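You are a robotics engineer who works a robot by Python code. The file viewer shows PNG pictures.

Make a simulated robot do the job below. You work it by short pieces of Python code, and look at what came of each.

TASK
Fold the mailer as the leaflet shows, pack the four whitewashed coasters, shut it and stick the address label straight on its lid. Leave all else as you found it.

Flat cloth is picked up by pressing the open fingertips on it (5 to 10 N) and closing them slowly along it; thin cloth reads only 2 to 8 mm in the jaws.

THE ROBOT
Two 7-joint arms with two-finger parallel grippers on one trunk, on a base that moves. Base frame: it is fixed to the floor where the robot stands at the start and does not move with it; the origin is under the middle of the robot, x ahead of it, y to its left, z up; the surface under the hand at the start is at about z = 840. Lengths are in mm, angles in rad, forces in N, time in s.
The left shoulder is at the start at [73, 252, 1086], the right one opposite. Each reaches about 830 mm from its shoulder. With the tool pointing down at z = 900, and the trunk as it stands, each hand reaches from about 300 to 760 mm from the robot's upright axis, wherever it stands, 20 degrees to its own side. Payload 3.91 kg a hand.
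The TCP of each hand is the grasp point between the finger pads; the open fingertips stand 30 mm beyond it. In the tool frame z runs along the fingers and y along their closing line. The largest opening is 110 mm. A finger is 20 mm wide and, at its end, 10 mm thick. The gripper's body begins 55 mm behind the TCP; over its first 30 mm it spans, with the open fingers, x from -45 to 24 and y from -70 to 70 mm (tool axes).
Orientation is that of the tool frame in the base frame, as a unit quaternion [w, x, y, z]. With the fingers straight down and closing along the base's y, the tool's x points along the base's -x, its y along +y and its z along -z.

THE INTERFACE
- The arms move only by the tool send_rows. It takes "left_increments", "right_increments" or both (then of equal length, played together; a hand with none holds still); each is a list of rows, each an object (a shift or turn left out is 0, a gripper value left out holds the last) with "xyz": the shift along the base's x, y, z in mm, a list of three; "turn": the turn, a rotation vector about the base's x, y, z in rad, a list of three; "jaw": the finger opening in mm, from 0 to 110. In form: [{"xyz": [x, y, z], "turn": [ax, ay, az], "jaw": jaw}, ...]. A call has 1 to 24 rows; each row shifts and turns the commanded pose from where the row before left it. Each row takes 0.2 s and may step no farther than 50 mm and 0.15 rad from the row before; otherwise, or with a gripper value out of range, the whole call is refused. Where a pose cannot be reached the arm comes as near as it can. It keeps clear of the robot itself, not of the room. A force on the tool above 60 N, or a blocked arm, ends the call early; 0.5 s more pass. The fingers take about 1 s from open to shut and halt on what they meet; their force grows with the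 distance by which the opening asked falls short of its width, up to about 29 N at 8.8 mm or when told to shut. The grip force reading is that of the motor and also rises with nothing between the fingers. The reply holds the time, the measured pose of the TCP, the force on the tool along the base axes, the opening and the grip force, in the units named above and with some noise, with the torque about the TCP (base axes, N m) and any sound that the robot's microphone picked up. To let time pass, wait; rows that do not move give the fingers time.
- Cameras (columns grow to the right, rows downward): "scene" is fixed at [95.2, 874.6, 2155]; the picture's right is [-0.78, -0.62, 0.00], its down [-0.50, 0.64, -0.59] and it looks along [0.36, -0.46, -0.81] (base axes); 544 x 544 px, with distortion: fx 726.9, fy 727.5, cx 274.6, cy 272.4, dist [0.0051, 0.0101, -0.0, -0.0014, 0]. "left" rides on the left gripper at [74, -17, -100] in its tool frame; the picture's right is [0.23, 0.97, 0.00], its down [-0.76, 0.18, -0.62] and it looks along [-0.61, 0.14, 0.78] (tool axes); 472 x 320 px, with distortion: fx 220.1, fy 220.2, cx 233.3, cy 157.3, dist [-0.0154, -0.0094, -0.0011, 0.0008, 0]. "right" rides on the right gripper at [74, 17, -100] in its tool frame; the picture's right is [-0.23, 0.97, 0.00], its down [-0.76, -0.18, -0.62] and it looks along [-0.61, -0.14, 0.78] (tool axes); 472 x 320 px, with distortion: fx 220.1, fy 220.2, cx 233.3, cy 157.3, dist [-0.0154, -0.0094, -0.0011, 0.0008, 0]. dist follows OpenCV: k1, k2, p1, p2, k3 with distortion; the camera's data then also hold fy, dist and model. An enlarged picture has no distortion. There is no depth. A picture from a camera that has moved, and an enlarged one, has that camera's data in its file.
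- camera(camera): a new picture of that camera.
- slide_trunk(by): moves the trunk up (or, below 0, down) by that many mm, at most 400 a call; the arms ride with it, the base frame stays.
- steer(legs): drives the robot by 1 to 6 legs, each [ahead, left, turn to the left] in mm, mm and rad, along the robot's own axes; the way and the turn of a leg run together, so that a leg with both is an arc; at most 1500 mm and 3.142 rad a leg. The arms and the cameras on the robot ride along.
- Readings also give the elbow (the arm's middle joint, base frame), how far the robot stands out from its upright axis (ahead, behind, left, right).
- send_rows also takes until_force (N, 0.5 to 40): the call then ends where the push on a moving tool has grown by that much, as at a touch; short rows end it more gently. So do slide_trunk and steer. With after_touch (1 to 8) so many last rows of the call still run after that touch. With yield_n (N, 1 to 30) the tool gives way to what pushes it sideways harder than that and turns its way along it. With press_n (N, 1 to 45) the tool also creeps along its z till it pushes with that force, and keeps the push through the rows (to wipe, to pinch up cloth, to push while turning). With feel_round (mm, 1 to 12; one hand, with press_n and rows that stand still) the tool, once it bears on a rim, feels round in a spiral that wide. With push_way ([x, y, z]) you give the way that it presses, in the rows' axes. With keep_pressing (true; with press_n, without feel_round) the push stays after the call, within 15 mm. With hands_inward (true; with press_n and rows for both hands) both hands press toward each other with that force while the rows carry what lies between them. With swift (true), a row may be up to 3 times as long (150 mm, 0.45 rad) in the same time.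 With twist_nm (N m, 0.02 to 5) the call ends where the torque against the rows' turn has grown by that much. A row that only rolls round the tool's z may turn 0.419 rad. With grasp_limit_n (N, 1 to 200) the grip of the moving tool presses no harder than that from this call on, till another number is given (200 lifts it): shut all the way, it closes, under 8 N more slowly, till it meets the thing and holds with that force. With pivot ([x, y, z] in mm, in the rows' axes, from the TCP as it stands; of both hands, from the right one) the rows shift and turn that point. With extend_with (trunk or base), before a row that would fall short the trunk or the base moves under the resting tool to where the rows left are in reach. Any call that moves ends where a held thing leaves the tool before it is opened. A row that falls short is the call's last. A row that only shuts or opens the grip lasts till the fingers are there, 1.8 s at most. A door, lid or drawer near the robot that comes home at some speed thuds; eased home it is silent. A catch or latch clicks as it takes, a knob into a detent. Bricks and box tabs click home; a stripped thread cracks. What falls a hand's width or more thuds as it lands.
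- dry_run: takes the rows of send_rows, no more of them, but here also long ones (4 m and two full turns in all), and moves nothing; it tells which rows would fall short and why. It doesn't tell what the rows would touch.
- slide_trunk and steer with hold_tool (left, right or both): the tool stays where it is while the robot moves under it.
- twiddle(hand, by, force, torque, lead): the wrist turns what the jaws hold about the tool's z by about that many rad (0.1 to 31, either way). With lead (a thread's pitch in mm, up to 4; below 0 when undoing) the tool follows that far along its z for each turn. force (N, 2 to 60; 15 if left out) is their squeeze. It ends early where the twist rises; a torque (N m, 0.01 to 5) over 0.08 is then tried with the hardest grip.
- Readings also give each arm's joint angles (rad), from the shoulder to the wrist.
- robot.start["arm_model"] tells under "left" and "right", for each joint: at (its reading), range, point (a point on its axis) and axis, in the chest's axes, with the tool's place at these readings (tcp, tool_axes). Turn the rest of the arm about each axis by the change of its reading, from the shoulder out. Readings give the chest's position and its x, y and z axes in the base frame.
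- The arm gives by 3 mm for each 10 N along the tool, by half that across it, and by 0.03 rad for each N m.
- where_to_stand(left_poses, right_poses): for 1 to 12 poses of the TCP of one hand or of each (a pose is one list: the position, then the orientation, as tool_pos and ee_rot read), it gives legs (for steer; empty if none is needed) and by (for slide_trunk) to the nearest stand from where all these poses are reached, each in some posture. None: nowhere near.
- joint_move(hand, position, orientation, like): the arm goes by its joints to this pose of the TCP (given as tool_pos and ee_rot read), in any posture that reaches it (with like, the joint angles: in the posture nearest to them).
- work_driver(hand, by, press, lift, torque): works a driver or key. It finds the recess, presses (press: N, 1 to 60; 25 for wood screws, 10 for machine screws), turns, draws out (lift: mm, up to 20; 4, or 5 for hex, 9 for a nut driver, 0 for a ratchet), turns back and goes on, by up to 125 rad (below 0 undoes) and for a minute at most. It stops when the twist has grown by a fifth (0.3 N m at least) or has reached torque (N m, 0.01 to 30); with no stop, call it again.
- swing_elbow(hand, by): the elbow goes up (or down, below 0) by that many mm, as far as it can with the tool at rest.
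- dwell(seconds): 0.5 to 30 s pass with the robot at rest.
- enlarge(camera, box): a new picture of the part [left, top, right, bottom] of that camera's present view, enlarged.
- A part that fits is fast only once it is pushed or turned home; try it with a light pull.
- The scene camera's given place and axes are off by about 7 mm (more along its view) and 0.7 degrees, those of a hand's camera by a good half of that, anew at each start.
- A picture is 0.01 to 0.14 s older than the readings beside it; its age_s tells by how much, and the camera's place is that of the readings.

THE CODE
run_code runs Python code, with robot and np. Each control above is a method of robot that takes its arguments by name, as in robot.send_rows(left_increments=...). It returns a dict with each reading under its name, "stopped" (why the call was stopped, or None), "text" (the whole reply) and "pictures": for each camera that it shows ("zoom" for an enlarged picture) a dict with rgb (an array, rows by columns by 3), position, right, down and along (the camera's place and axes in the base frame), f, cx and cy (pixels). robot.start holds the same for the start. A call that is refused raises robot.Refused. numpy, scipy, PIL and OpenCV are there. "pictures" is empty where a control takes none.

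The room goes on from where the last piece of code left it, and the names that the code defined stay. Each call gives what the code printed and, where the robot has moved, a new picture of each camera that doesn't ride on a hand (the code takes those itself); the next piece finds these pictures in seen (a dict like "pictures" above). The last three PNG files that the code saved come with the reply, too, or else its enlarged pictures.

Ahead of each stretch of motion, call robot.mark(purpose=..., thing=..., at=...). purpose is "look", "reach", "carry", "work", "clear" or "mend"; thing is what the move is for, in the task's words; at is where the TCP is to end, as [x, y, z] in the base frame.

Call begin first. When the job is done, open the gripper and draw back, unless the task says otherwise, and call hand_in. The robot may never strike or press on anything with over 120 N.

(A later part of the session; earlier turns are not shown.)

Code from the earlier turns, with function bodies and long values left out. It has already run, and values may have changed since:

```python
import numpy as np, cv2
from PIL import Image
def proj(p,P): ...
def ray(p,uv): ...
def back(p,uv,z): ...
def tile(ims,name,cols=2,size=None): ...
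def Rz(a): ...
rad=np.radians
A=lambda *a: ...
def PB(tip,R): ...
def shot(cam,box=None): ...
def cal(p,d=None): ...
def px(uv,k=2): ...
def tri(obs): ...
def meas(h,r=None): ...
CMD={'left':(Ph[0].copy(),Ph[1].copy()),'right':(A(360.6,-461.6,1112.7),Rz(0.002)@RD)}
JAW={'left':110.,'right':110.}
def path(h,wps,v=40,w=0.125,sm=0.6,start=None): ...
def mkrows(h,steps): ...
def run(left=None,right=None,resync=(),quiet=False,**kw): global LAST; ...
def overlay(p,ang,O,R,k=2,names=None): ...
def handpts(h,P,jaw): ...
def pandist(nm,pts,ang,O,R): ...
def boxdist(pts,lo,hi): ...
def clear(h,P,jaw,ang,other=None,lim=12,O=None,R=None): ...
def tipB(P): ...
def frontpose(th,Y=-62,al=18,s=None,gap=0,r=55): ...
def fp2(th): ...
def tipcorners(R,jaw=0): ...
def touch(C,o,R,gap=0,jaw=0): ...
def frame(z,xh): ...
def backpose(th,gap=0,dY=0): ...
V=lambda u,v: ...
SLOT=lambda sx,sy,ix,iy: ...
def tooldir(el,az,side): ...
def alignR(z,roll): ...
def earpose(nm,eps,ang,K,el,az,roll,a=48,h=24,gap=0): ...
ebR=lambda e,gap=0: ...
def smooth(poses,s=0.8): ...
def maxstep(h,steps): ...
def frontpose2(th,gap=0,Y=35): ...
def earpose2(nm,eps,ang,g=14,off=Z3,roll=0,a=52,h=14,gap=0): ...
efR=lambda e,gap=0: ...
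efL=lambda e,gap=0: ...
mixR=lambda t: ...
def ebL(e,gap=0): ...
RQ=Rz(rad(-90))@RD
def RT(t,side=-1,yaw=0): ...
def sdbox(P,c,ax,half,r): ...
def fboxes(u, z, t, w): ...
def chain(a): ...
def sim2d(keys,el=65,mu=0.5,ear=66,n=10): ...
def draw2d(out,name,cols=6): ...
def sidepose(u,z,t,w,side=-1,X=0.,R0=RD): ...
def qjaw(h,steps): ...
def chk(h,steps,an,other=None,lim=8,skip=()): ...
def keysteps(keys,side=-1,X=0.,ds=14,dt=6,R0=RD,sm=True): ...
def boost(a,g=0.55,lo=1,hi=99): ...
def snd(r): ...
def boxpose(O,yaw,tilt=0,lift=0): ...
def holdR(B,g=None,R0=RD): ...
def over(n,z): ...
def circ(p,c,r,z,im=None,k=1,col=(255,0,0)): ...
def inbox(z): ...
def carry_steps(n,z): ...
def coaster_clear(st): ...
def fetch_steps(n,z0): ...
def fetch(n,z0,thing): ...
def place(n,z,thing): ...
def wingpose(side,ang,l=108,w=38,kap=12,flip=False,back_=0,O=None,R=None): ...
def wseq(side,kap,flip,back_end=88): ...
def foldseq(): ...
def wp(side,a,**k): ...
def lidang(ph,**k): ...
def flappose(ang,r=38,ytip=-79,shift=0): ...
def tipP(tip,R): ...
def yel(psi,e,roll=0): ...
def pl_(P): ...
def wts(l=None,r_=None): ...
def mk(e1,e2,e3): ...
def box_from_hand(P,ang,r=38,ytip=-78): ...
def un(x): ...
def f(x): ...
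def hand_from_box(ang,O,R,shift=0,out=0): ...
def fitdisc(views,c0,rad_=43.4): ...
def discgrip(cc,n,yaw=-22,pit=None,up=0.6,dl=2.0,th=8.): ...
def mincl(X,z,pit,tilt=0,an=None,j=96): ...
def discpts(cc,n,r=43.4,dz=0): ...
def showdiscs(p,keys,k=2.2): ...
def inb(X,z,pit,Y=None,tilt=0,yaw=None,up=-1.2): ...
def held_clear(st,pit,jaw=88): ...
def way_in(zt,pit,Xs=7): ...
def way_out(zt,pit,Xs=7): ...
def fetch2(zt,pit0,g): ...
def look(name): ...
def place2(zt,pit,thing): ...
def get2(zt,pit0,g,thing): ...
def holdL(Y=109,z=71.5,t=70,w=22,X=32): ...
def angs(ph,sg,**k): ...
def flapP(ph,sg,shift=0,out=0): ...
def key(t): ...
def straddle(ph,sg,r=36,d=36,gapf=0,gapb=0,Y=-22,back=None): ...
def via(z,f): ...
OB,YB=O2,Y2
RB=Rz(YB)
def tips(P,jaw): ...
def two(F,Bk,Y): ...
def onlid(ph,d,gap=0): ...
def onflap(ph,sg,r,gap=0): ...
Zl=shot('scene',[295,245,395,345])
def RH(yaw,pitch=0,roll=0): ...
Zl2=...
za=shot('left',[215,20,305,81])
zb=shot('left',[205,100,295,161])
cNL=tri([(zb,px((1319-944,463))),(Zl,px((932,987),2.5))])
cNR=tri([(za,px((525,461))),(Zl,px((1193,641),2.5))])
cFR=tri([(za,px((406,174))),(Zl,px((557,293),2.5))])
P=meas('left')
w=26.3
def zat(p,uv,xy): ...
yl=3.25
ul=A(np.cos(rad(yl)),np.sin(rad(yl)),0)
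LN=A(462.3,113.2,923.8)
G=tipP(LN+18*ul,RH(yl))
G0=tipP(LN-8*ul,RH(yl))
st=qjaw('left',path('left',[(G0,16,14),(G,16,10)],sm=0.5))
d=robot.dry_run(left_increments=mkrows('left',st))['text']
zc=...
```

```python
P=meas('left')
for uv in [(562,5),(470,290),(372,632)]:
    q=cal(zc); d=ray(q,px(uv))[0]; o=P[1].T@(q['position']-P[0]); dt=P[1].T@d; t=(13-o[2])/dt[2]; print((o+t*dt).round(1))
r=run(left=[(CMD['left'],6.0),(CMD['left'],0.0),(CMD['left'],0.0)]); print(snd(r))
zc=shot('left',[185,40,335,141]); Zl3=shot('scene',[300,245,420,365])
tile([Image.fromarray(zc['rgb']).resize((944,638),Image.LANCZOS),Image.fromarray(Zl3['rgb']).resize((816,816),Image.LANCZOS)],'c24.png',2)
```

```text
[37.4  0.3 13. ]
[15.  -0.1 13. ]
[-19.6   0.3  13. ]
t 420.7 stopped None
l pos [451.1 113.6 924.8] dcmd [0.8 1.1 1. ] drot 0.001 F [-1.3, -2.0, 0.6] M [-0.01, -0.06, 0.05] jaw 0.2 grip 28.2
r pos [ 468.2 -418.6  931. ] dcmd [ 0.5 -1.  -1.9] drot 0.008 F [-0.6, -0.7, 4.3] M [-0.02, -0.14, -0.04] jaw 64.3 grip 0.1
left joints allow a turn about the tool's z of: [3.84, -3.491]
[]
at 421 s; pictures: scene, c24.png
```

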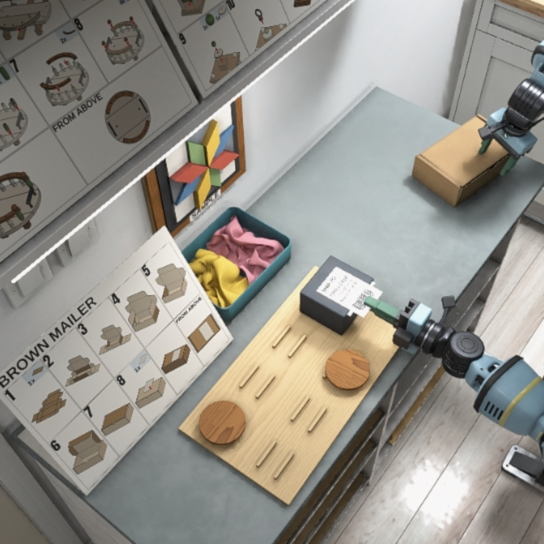

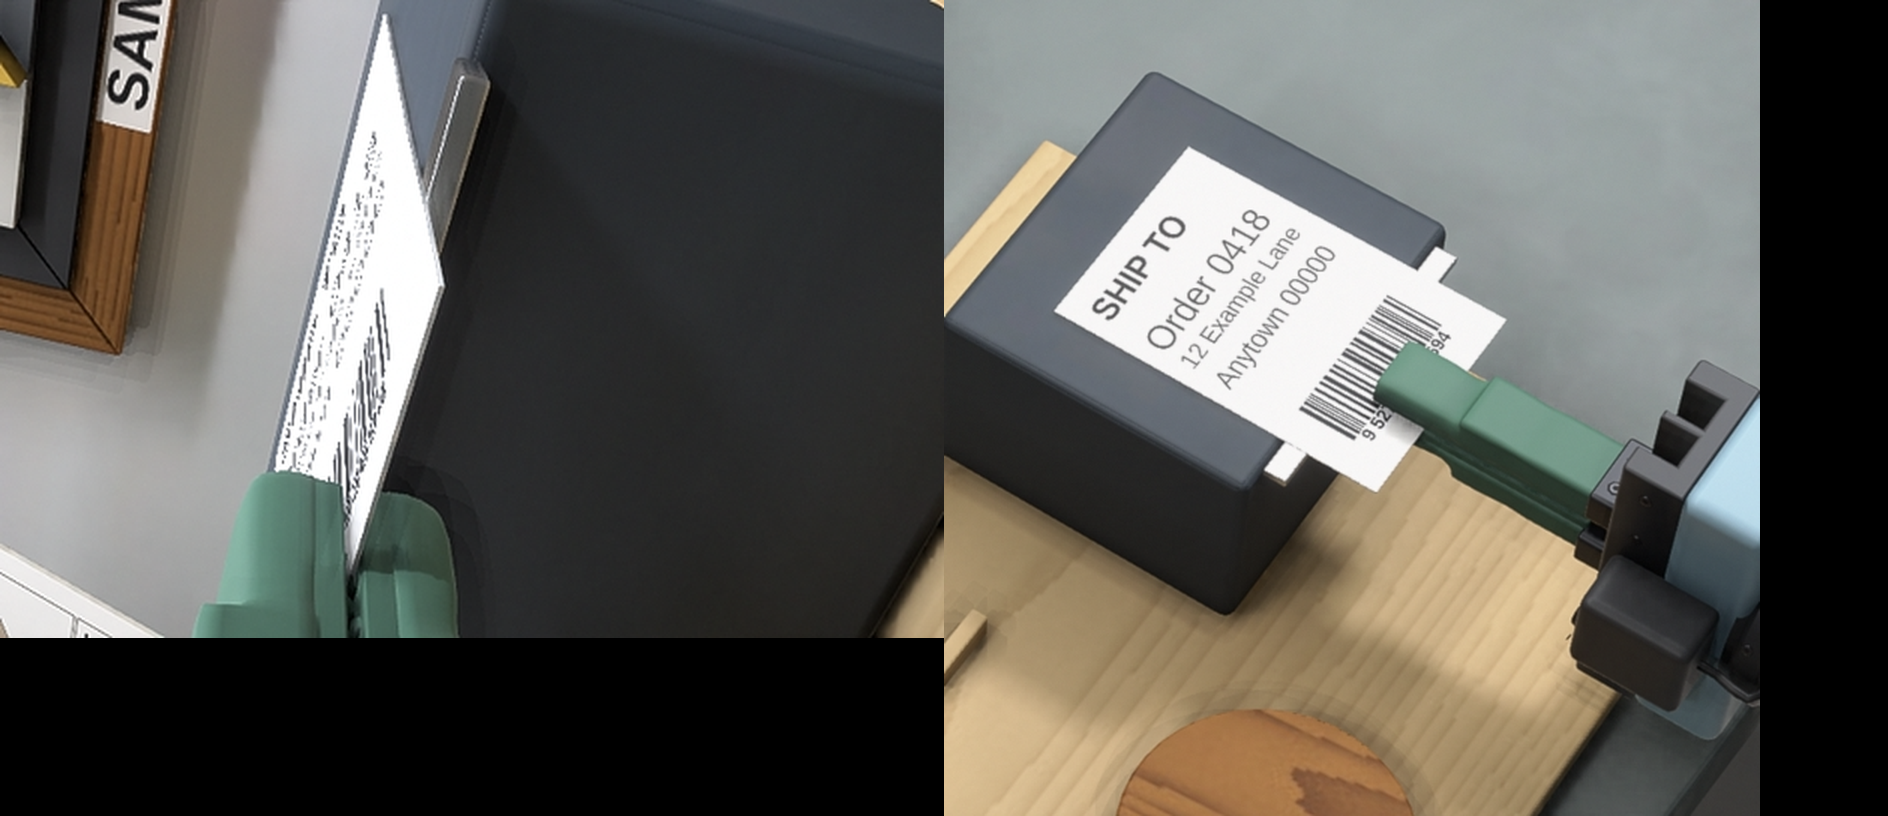

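```python
P0=CMD['left']
E1=(P0[0]-16*ul+A(0,0,2.5),P0[1]); E2=(P0[0]-32*ul+A(0,0,22),P0[1])
robot.mark(purpose='carry',thing='address label (off its dispenser)',at=list(map(float,E2[0])))
st=path('left',[(E1,0.0,5),(E2,0.0,6)],sm=0.5)
r=run(left=st,until_force=14); print(snd(r))
zc=shot('left',[165,20,345,141]); Zl3=shot('scene',[300,235,430,365])
tile([Image.fromarray(zc['rgb']).resize((944,638),Image.LANCZOS),Image.fromarray(Zl3['rgb']).resize((816,816),Image.LANCZOS)],'c25.png',2)
```

```text
t 422.9 stopped None
l pos [418.6 110.8 945.5] dcmd [ 0.2  0.1 -0.3] drot 0.001 F [-0.3, 0.0, -0.7] M [0.02, 0.03, 0.0] jaw 0.2 grip 28.5
r pos [ 468.2 -418.6  931. ] dcmd [ 0.5 -1.  -1.9] drot 0.008 F [-0.8, -0.2, 5.1] M [-0.04, -0.17, -0.02] jaw 64.3 grip 0.1
left joints allow a turn about the tool's z of: [3.84, -3.491]
[]
at 423 s; pictures: scene, c25.png
```

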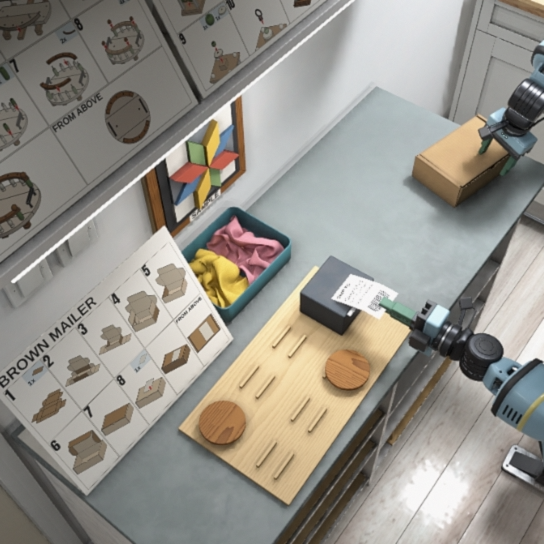

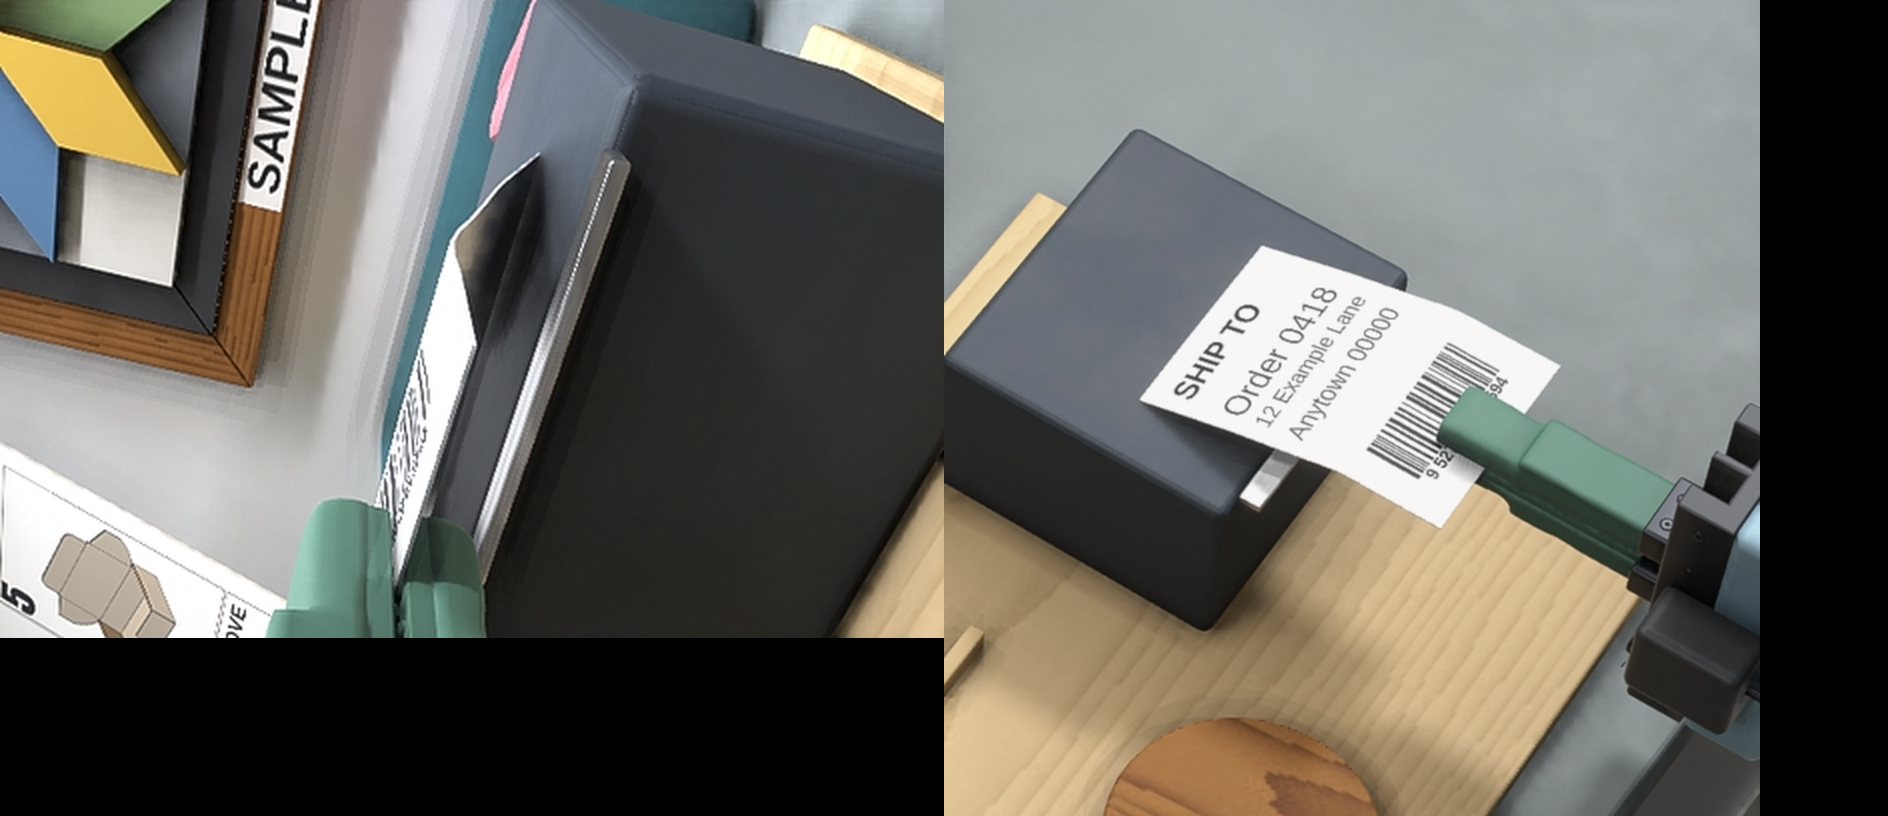

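```python
P0=CMD['left']; yb=np.degrees(YB)
H1=(A(425,95,1005),RH(yl,1)); H2=(A(450,-150,1012),RH(-4,4)); H3=tipP(OB+RB@A(-40,-20,160),RH(yb,7))
stL=path('left',[(H1,0.0,22),(H2,0.0,40),(H3,0.0,36)],sm=0.9)
R0=CMD['right']; R1=(R0[0]+A(0,0,28),R0[1]); HR=PB((28,-26,195),RQ)
stR=qjaw('right',path('right',[(R1,64.2,9),(HR,0.0,16)],w=0.06,sm=0.6))
nL=len(stL); stR=[(R0,JAW['right'])]*2+stR; print(nL,len(stR))
stR+= [stR[-1]]*(nL-len(stR))
d=robot.dry_run(left_increments=mkrows('left',stL),right_increments=mkrows('right',stR))['text']; print(d)
chk('left',stL,angs(0,90),other=stR,lim=15); chk('right',stR,angs(0,90),lim=4)
print([j for _,j in stR])
```

```text
19 16
left hand would fall short: row 8, 9, 10, 11, 12 (row 8: joint 4 at its end (1 is at the shoulder); short by 35.0 mm and 0.017 rad; the last pose is in reach with the trunk moved by 50.0 mm; with extend_with the robot looks for a place from which the rows are in reach)
r 0 [-59. -19.  62.] 64 {'f:lid': -1.1}
r 1 [-59. -19.  62.] 64 {'f:lid': -1.1}
r 2 [-59. -19.  65.] 64 {'f:lid': 1.3}
[64.23, 64.23, 64.23, 64.23, 64.23, 64.23, 57.6, 50.75, 43.77, 36.79, 29.81, 22.82, 15.84, 8.89, 0.0, 0.0, 0.0, 0.0, 0.0]
at 423 s; pictures: scene
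```

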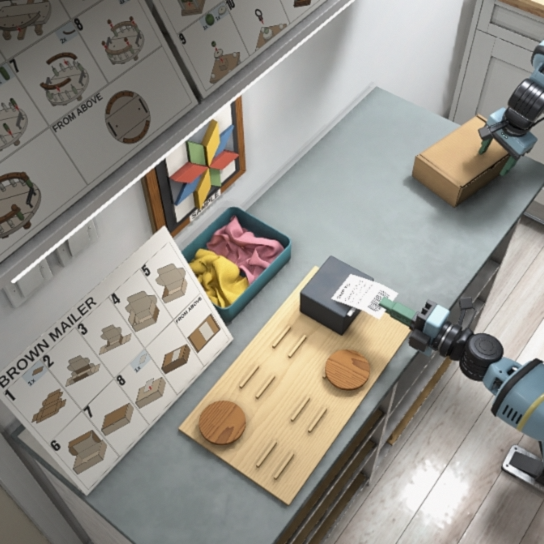

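```python
H1=(A(440,100,1003),RH(yl,1)); H2a=(A(505,-20,1008),RH(0,2)); H2=(A(515,-190,1008),RH(-6,4))
stL=path('left',[(H1,0.0,20),(H2a,0.0,36),(H2,0.0,40),(H3,0.0,36)],sm=0.9)
stR=qjaw('right',path('right',[(R1,64.2,9),(HR,0.0,16)],w=0.06,sm=0.6))
nL=len(stL); stR=[(R0,JAW['right'])]*2+stR; stR+= [stR[-1]]*(nL-len(stR))
d=robot.dry_run(left_increments=mkrows('left',stL),right_increments=mkrows('right',stR))['text']; print(nL,d)
chk('left',stL,angs(0,90),other=stR,lim=15)
if 'every row is in reach' in d:
    robot.mark(purpose='carry',thing='address label (to the lid)',at=list(map(float,H3[0])))
    r=run(left=stL,right=stR); print(snd(r),r['left_elbow'],r['left_joint angles'])
    pl=shot('left'); pr_=shot('right'); zs=shot('scene',[400,70,544,214])
    an=angs(0,90)
    tile([overlay(pl,an,OB,RB,2,['lid','front']),overlay(pr_,an,OB,RB,2,['lid','front'])],'c26.png',2)
    overlay(zs,an,OB,RB,2.5,['lid','front','sL']).save('c27.png')
```

```text
20 every row is in reach
l 0 [-193.  495.  109.] 0 {'disp': 14.9}
t 427.9 stopped None
l pos [ 462.5 -416.6 1006.9] dcmd [0.4 1.1 1.3] drot 0.004 F [0.1, 0.0, -0.5] M [-0.02, -0.04, 0.02] jaw 0.2 grip 29.0
r pos [ 556.  -444.4 1065.1] dcmd [-0.4 -0.2 -1.8] drot 0.012 F [-0.1, 0.3, 0.4] M [-0.01, 0.0, -0.01] jaw 0.0 grip 19.5
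left joints allow a turn about the tool's z of: [2.967, -1.047]
right joints allow a turn about the tool's z of: [3.665, -2.618]
[] [212.6, -121.8, 870.1] [0.873, 0.024, -1.11, 2.08, 2.442, 1.323, -0.705]
at 428 s; pictures: scene, c26.png, c27.png
```

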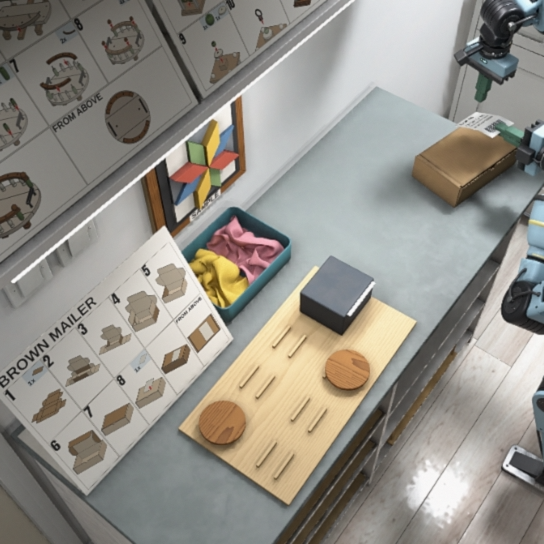

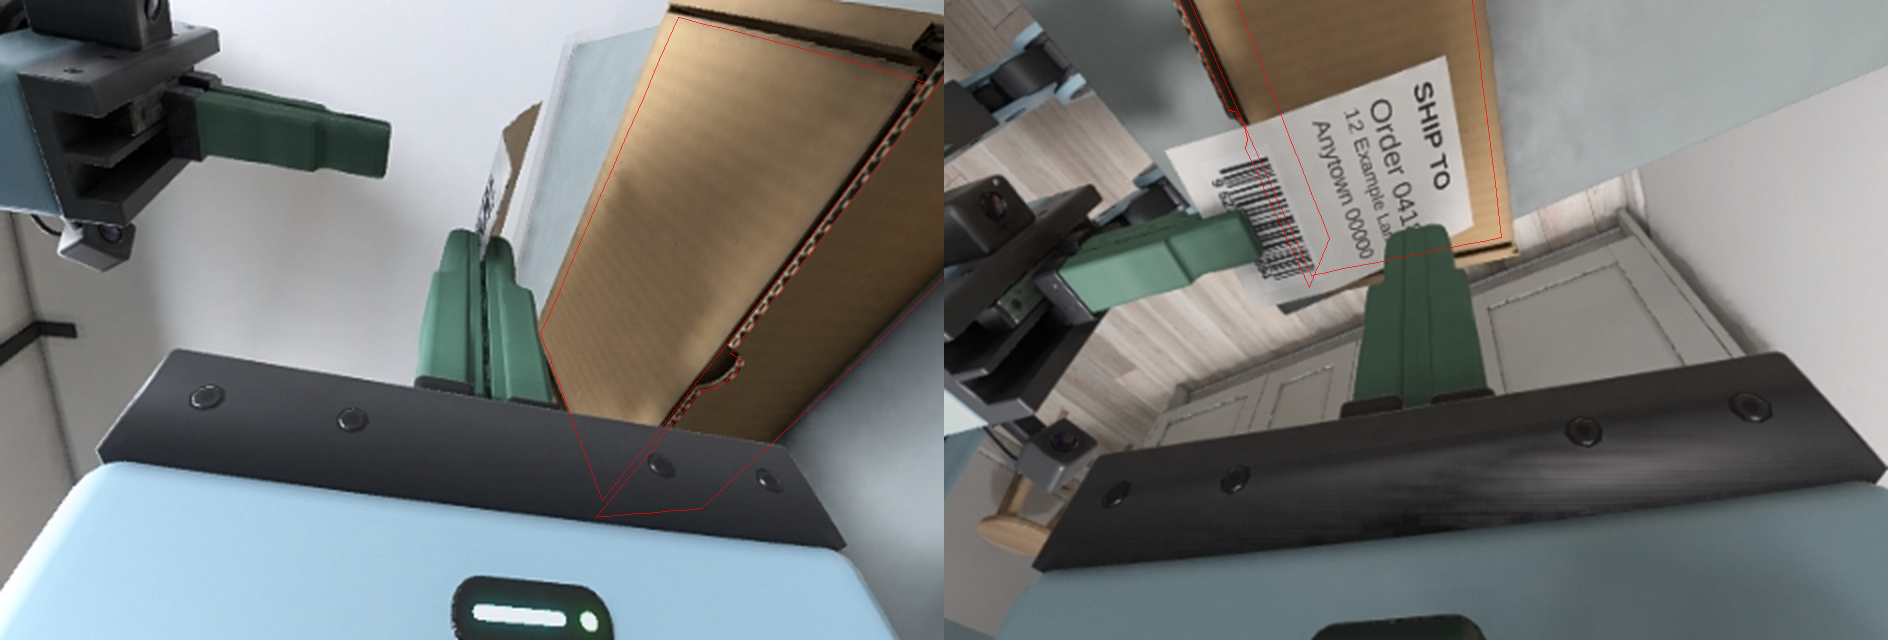

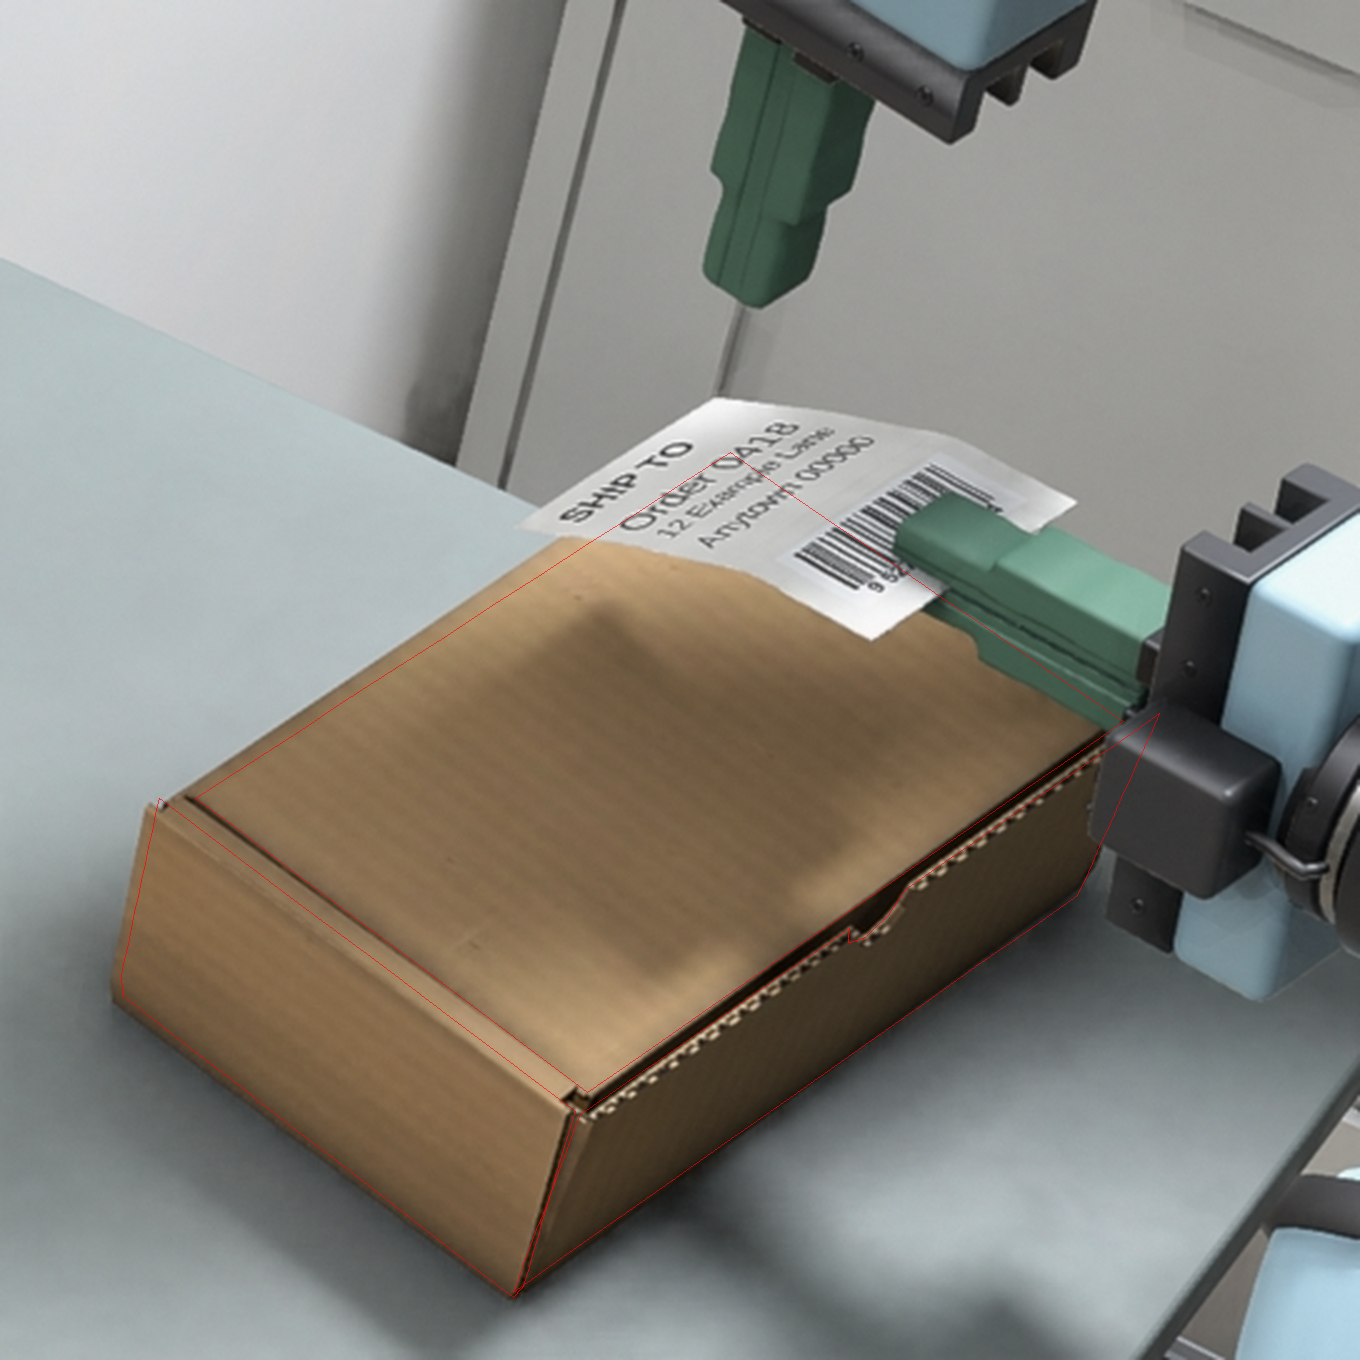

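```python
zr=shot('right',[60,0,310,170]); zl=shot('left',[230,0,472,164]); zs2=shot('scene',[400,100,530,230])
Image.fromarray(zr['rgb']).resize((1888,int(zr['rgb'].shape[0]*4)),Image.LANCZOS).save('c28.png')
Image.fromarray(zl['rgb']).resize((1888,int(zl['rgb'].shape[0]*4)),Image.LANCZOS).save('c29.png')
```

```text
at 428 s; pictures: c28.png, c29.png
```

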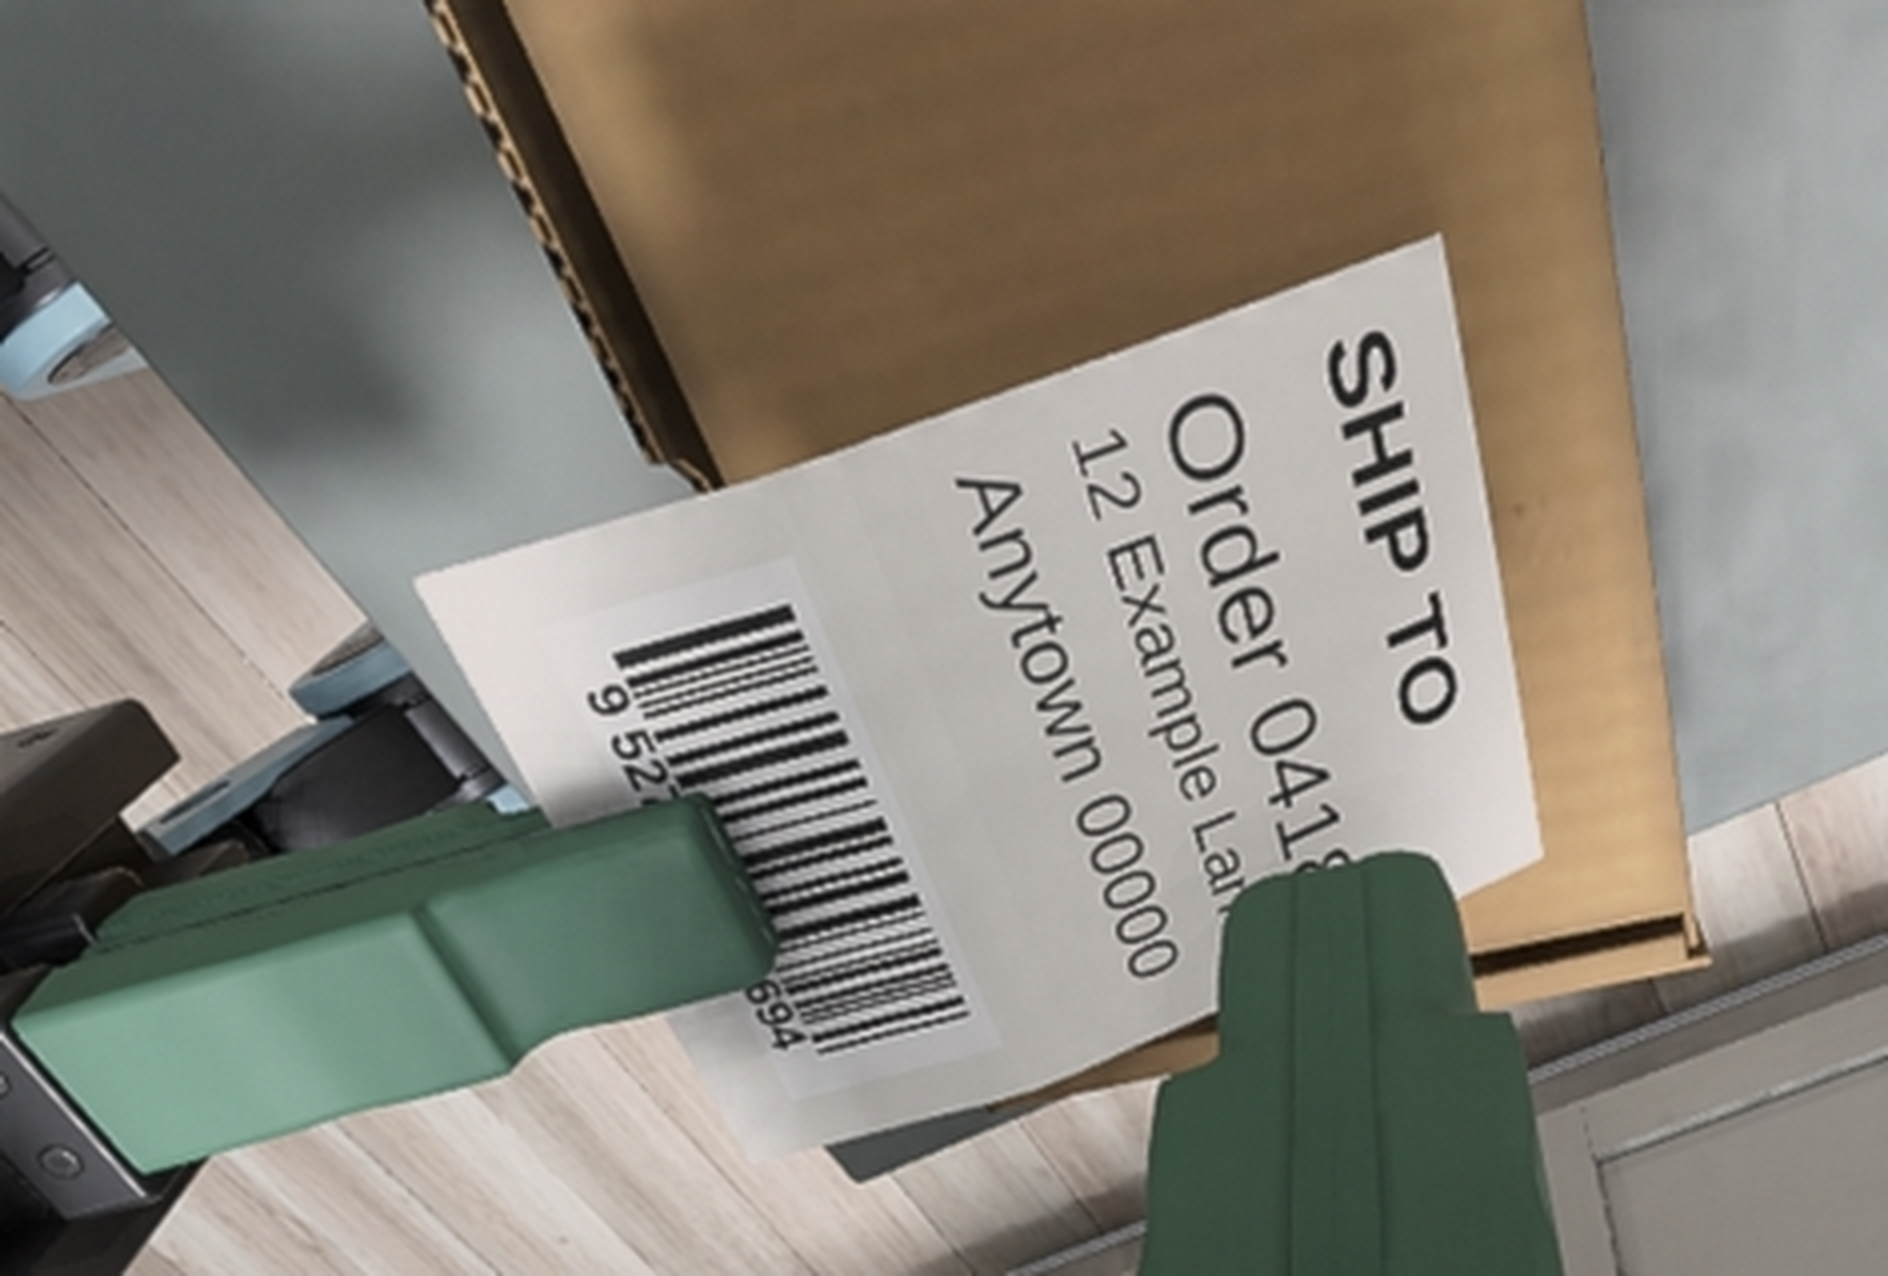

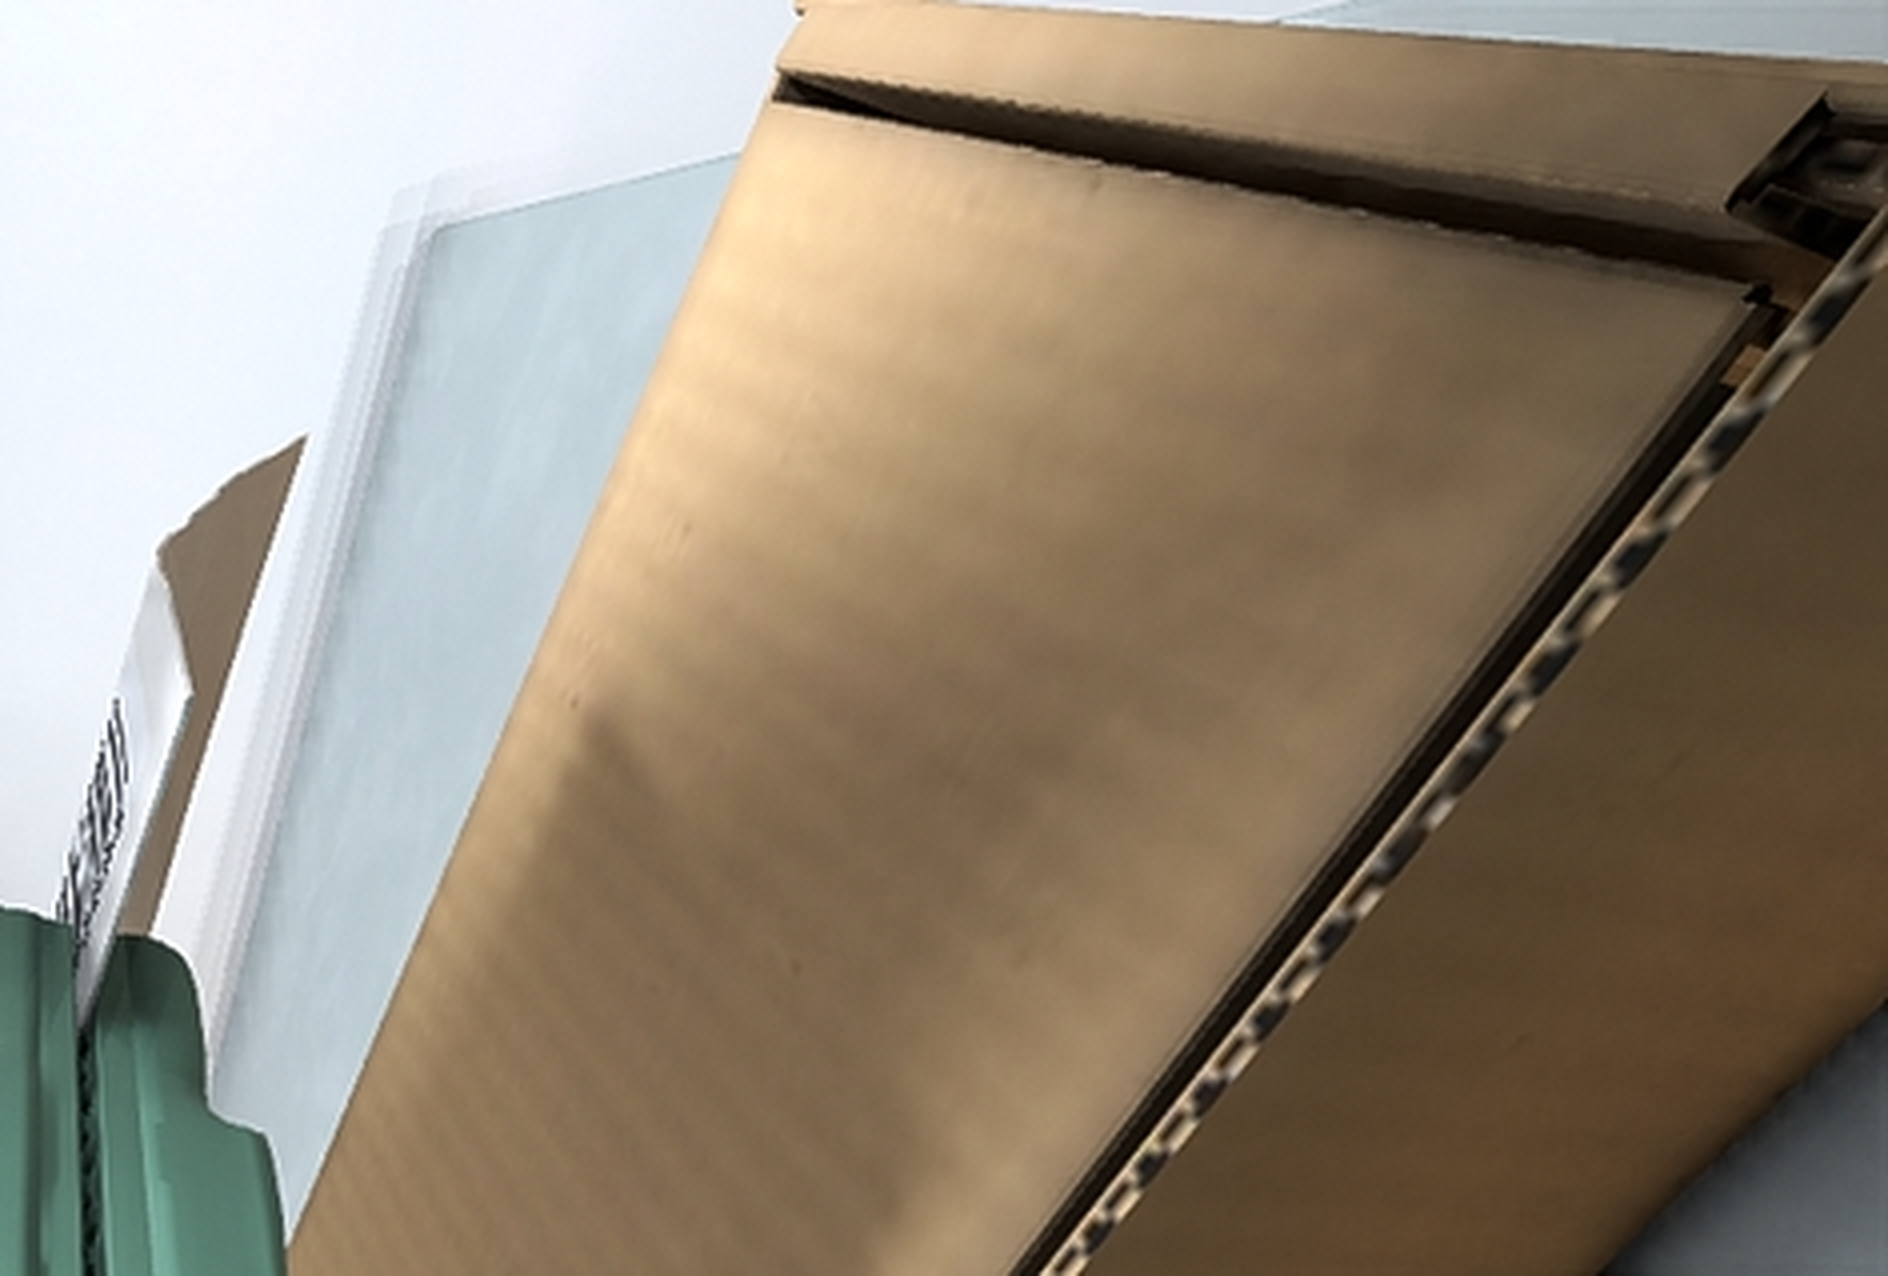

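```python
toB=lambda X:(RB.T@(np.array(X).reshape(3)-OB)).round(1)
C={'nL':[(zr,px((414,579),4)),(zs,px((872,638),2.5))],
   'nR':[(zr,px((752,1165),4)),(zs,px((1077,502),2.5)),(zl,px((191,694),4))],
   'fL':[(zr,px((1441,232),4)),(zs,px((521,528),2.5))],
   'fR':[(zr,px((1543,858),4)),(zs,px((718,397),2.5)),(zl,px((305,436),4))],
   'lidBR':[(zr,px((1683,912),4)),(zl,px((772,102),4))]}
P=meas('left')
for k,o in C.items():
    X,e=tri(o); print(k,toB(X),e,'tool',(P[1].T@(X-P[0])).round(1))
zt=OB[2]+69
for nm,p,k,pts in (('R back',zr,4,[(1586,0),(1640,480),(1688,880)]),('R front',zr,4,[(505,0),(610,240),(722,484)]),('L back',zl,4,[(772,102),(560,610),(290,1240)]),('L front',zl,4,[(1745,300),(1400,760),(1010,1272)]),('L right',zl,4,[(772,102),(1250,192),(1748,286)]),('S front',zs,2.5,[(590,1093),(850,913),(1100,730)]),('S back',zs,2.5,[(190,795),(380,663),(565,538)]),('S left',zs,2.5,[(187,797),(400,952),(575,1087)])):
    W=np.array([toB(back(cal(p),px(uv,k),zt)) for uv in pts]); v=W[-1]-W[0]; print(nm,W[:,:2].tolist(),round(np.degrees(np.arctan2(v[1],v[0])),2))
```

```text
nL [-57.2  17.2 160.7] [1.4, 1.4] tool [-36.1   2.8  12.7]
nR [-57.1 -56.5 162.4] [2.2, 1.5, 1.1] tool [37.6  1.  12.9]
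fL [ 47.6  16.2 121.1] [0.4, 0.4] tool [-35.5  29.1 121.6]
fR [ 47.  -56.4 125.5] [1.9, 1.5, 0.9] tool [ 37.1  24.8 120.8]
lidBR [  71.5 -102.7   70.4] [0.8, 0.8] tool [ 83.4  76.4 152. ]
R back [[71.7, 29.7], [72.2, -29.8], [73.3, -98.3]] -89.28
R front [[-62.7, 61.3], [-62.9, 33.9], [-62.3, 0.9]] -89.62
L back [[73.2, -102.1], [72.3, -35.2], [73.3, 94.8]] 89.97
L front [[-64.1, -102.7], [-65.0, -70.5], [-65.9, -18.1]] 91.22
L right [[73.2, -102.1], [-16.5, -103.0], [-63.6, -103.4]] -179.46
S front [[-67.7, 102.7], [-67.6, 6.7], [-65.2, -92.4]] -89.27
S back [[66.1, 103.2], [68.4, 30.8], [69.9, -41.1]] -88.49
S left [[66.1, 104.3], [-5.5, 103.1], [-64.0, 104.0]] -179.87
at 428 s; pictures: none, as the robot has not moved
```

```python
L0=CMD['left']; tip0=RB.T@(L0[0]+30*L0[1][:,2]-OB); print(tip0.round(1))
dz_touch=69.3-121.5
T1=tipP(OB+RB@(tip0+A(12.5,-0.2,dz_touch+5)),RH(yb+0.8,7))
RT=PB((48,-20,122),Rz(rad(0.7))@RQ)
stL=path('left',[(T1,0.0,8)],sm=0.7); stR=path('right',[(RT,0.0,11)],sm=0.7)
d=robot.dry_run(left_increments=mkrows('left',stL))['text']+robot.dry_run(right_increments=mkrows('right',stR))['text']; print(len(stL),len(stR),d)
chk('left',stL,angs(0,90),other=stR,lim=10)
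if d.count('every row is in reach')==2:
    robot.mark(purpose='carry',thing='address label (lay it on the lid)',at=list(map(float,T1[0]-A(0,0,28))))
    r=run(left=stL,right=stR)
    zr=shot('right',[40,0,340,203]); zl=shot('left',[200,10,380,132]); zs=shot('scene',[400,90,544,234])
    tile([zr['rgb'],zl['rgb']],'c30.png',2,2); Image.fromarray(zs['rgb']).resize((1360,1360),Image.LANCZOS).save('c31.png')
```

```text
[-40. -20. 160.]
8 9 every row is in reachevery row is in reach
t 430.1 stopped None
l pos [ 476.3 -420.9  959.4] dcmd [2.1 0.1 1. ] drot 0.005 F [-0.1, 0.8, -1.3] M [-0.03, 0.0, -0.01] jaw 0.2 grip 28.5
r pos [ 576.1 -444.2  993. ] dcmd [-1.1 -1.7 -0.9] drot 0.015 F [-1.0, -0.8, 0.6] M [0.04, 0.01, -0.01] jaw 0.0 grip 20.3
left joints allow a turn about the tool's z of: [3.142, -1.222]
right joints allow a turn about the tool's z of: [3.665, -2.618]
at 430 s; pictures: scene, c30.png, c31.png
```

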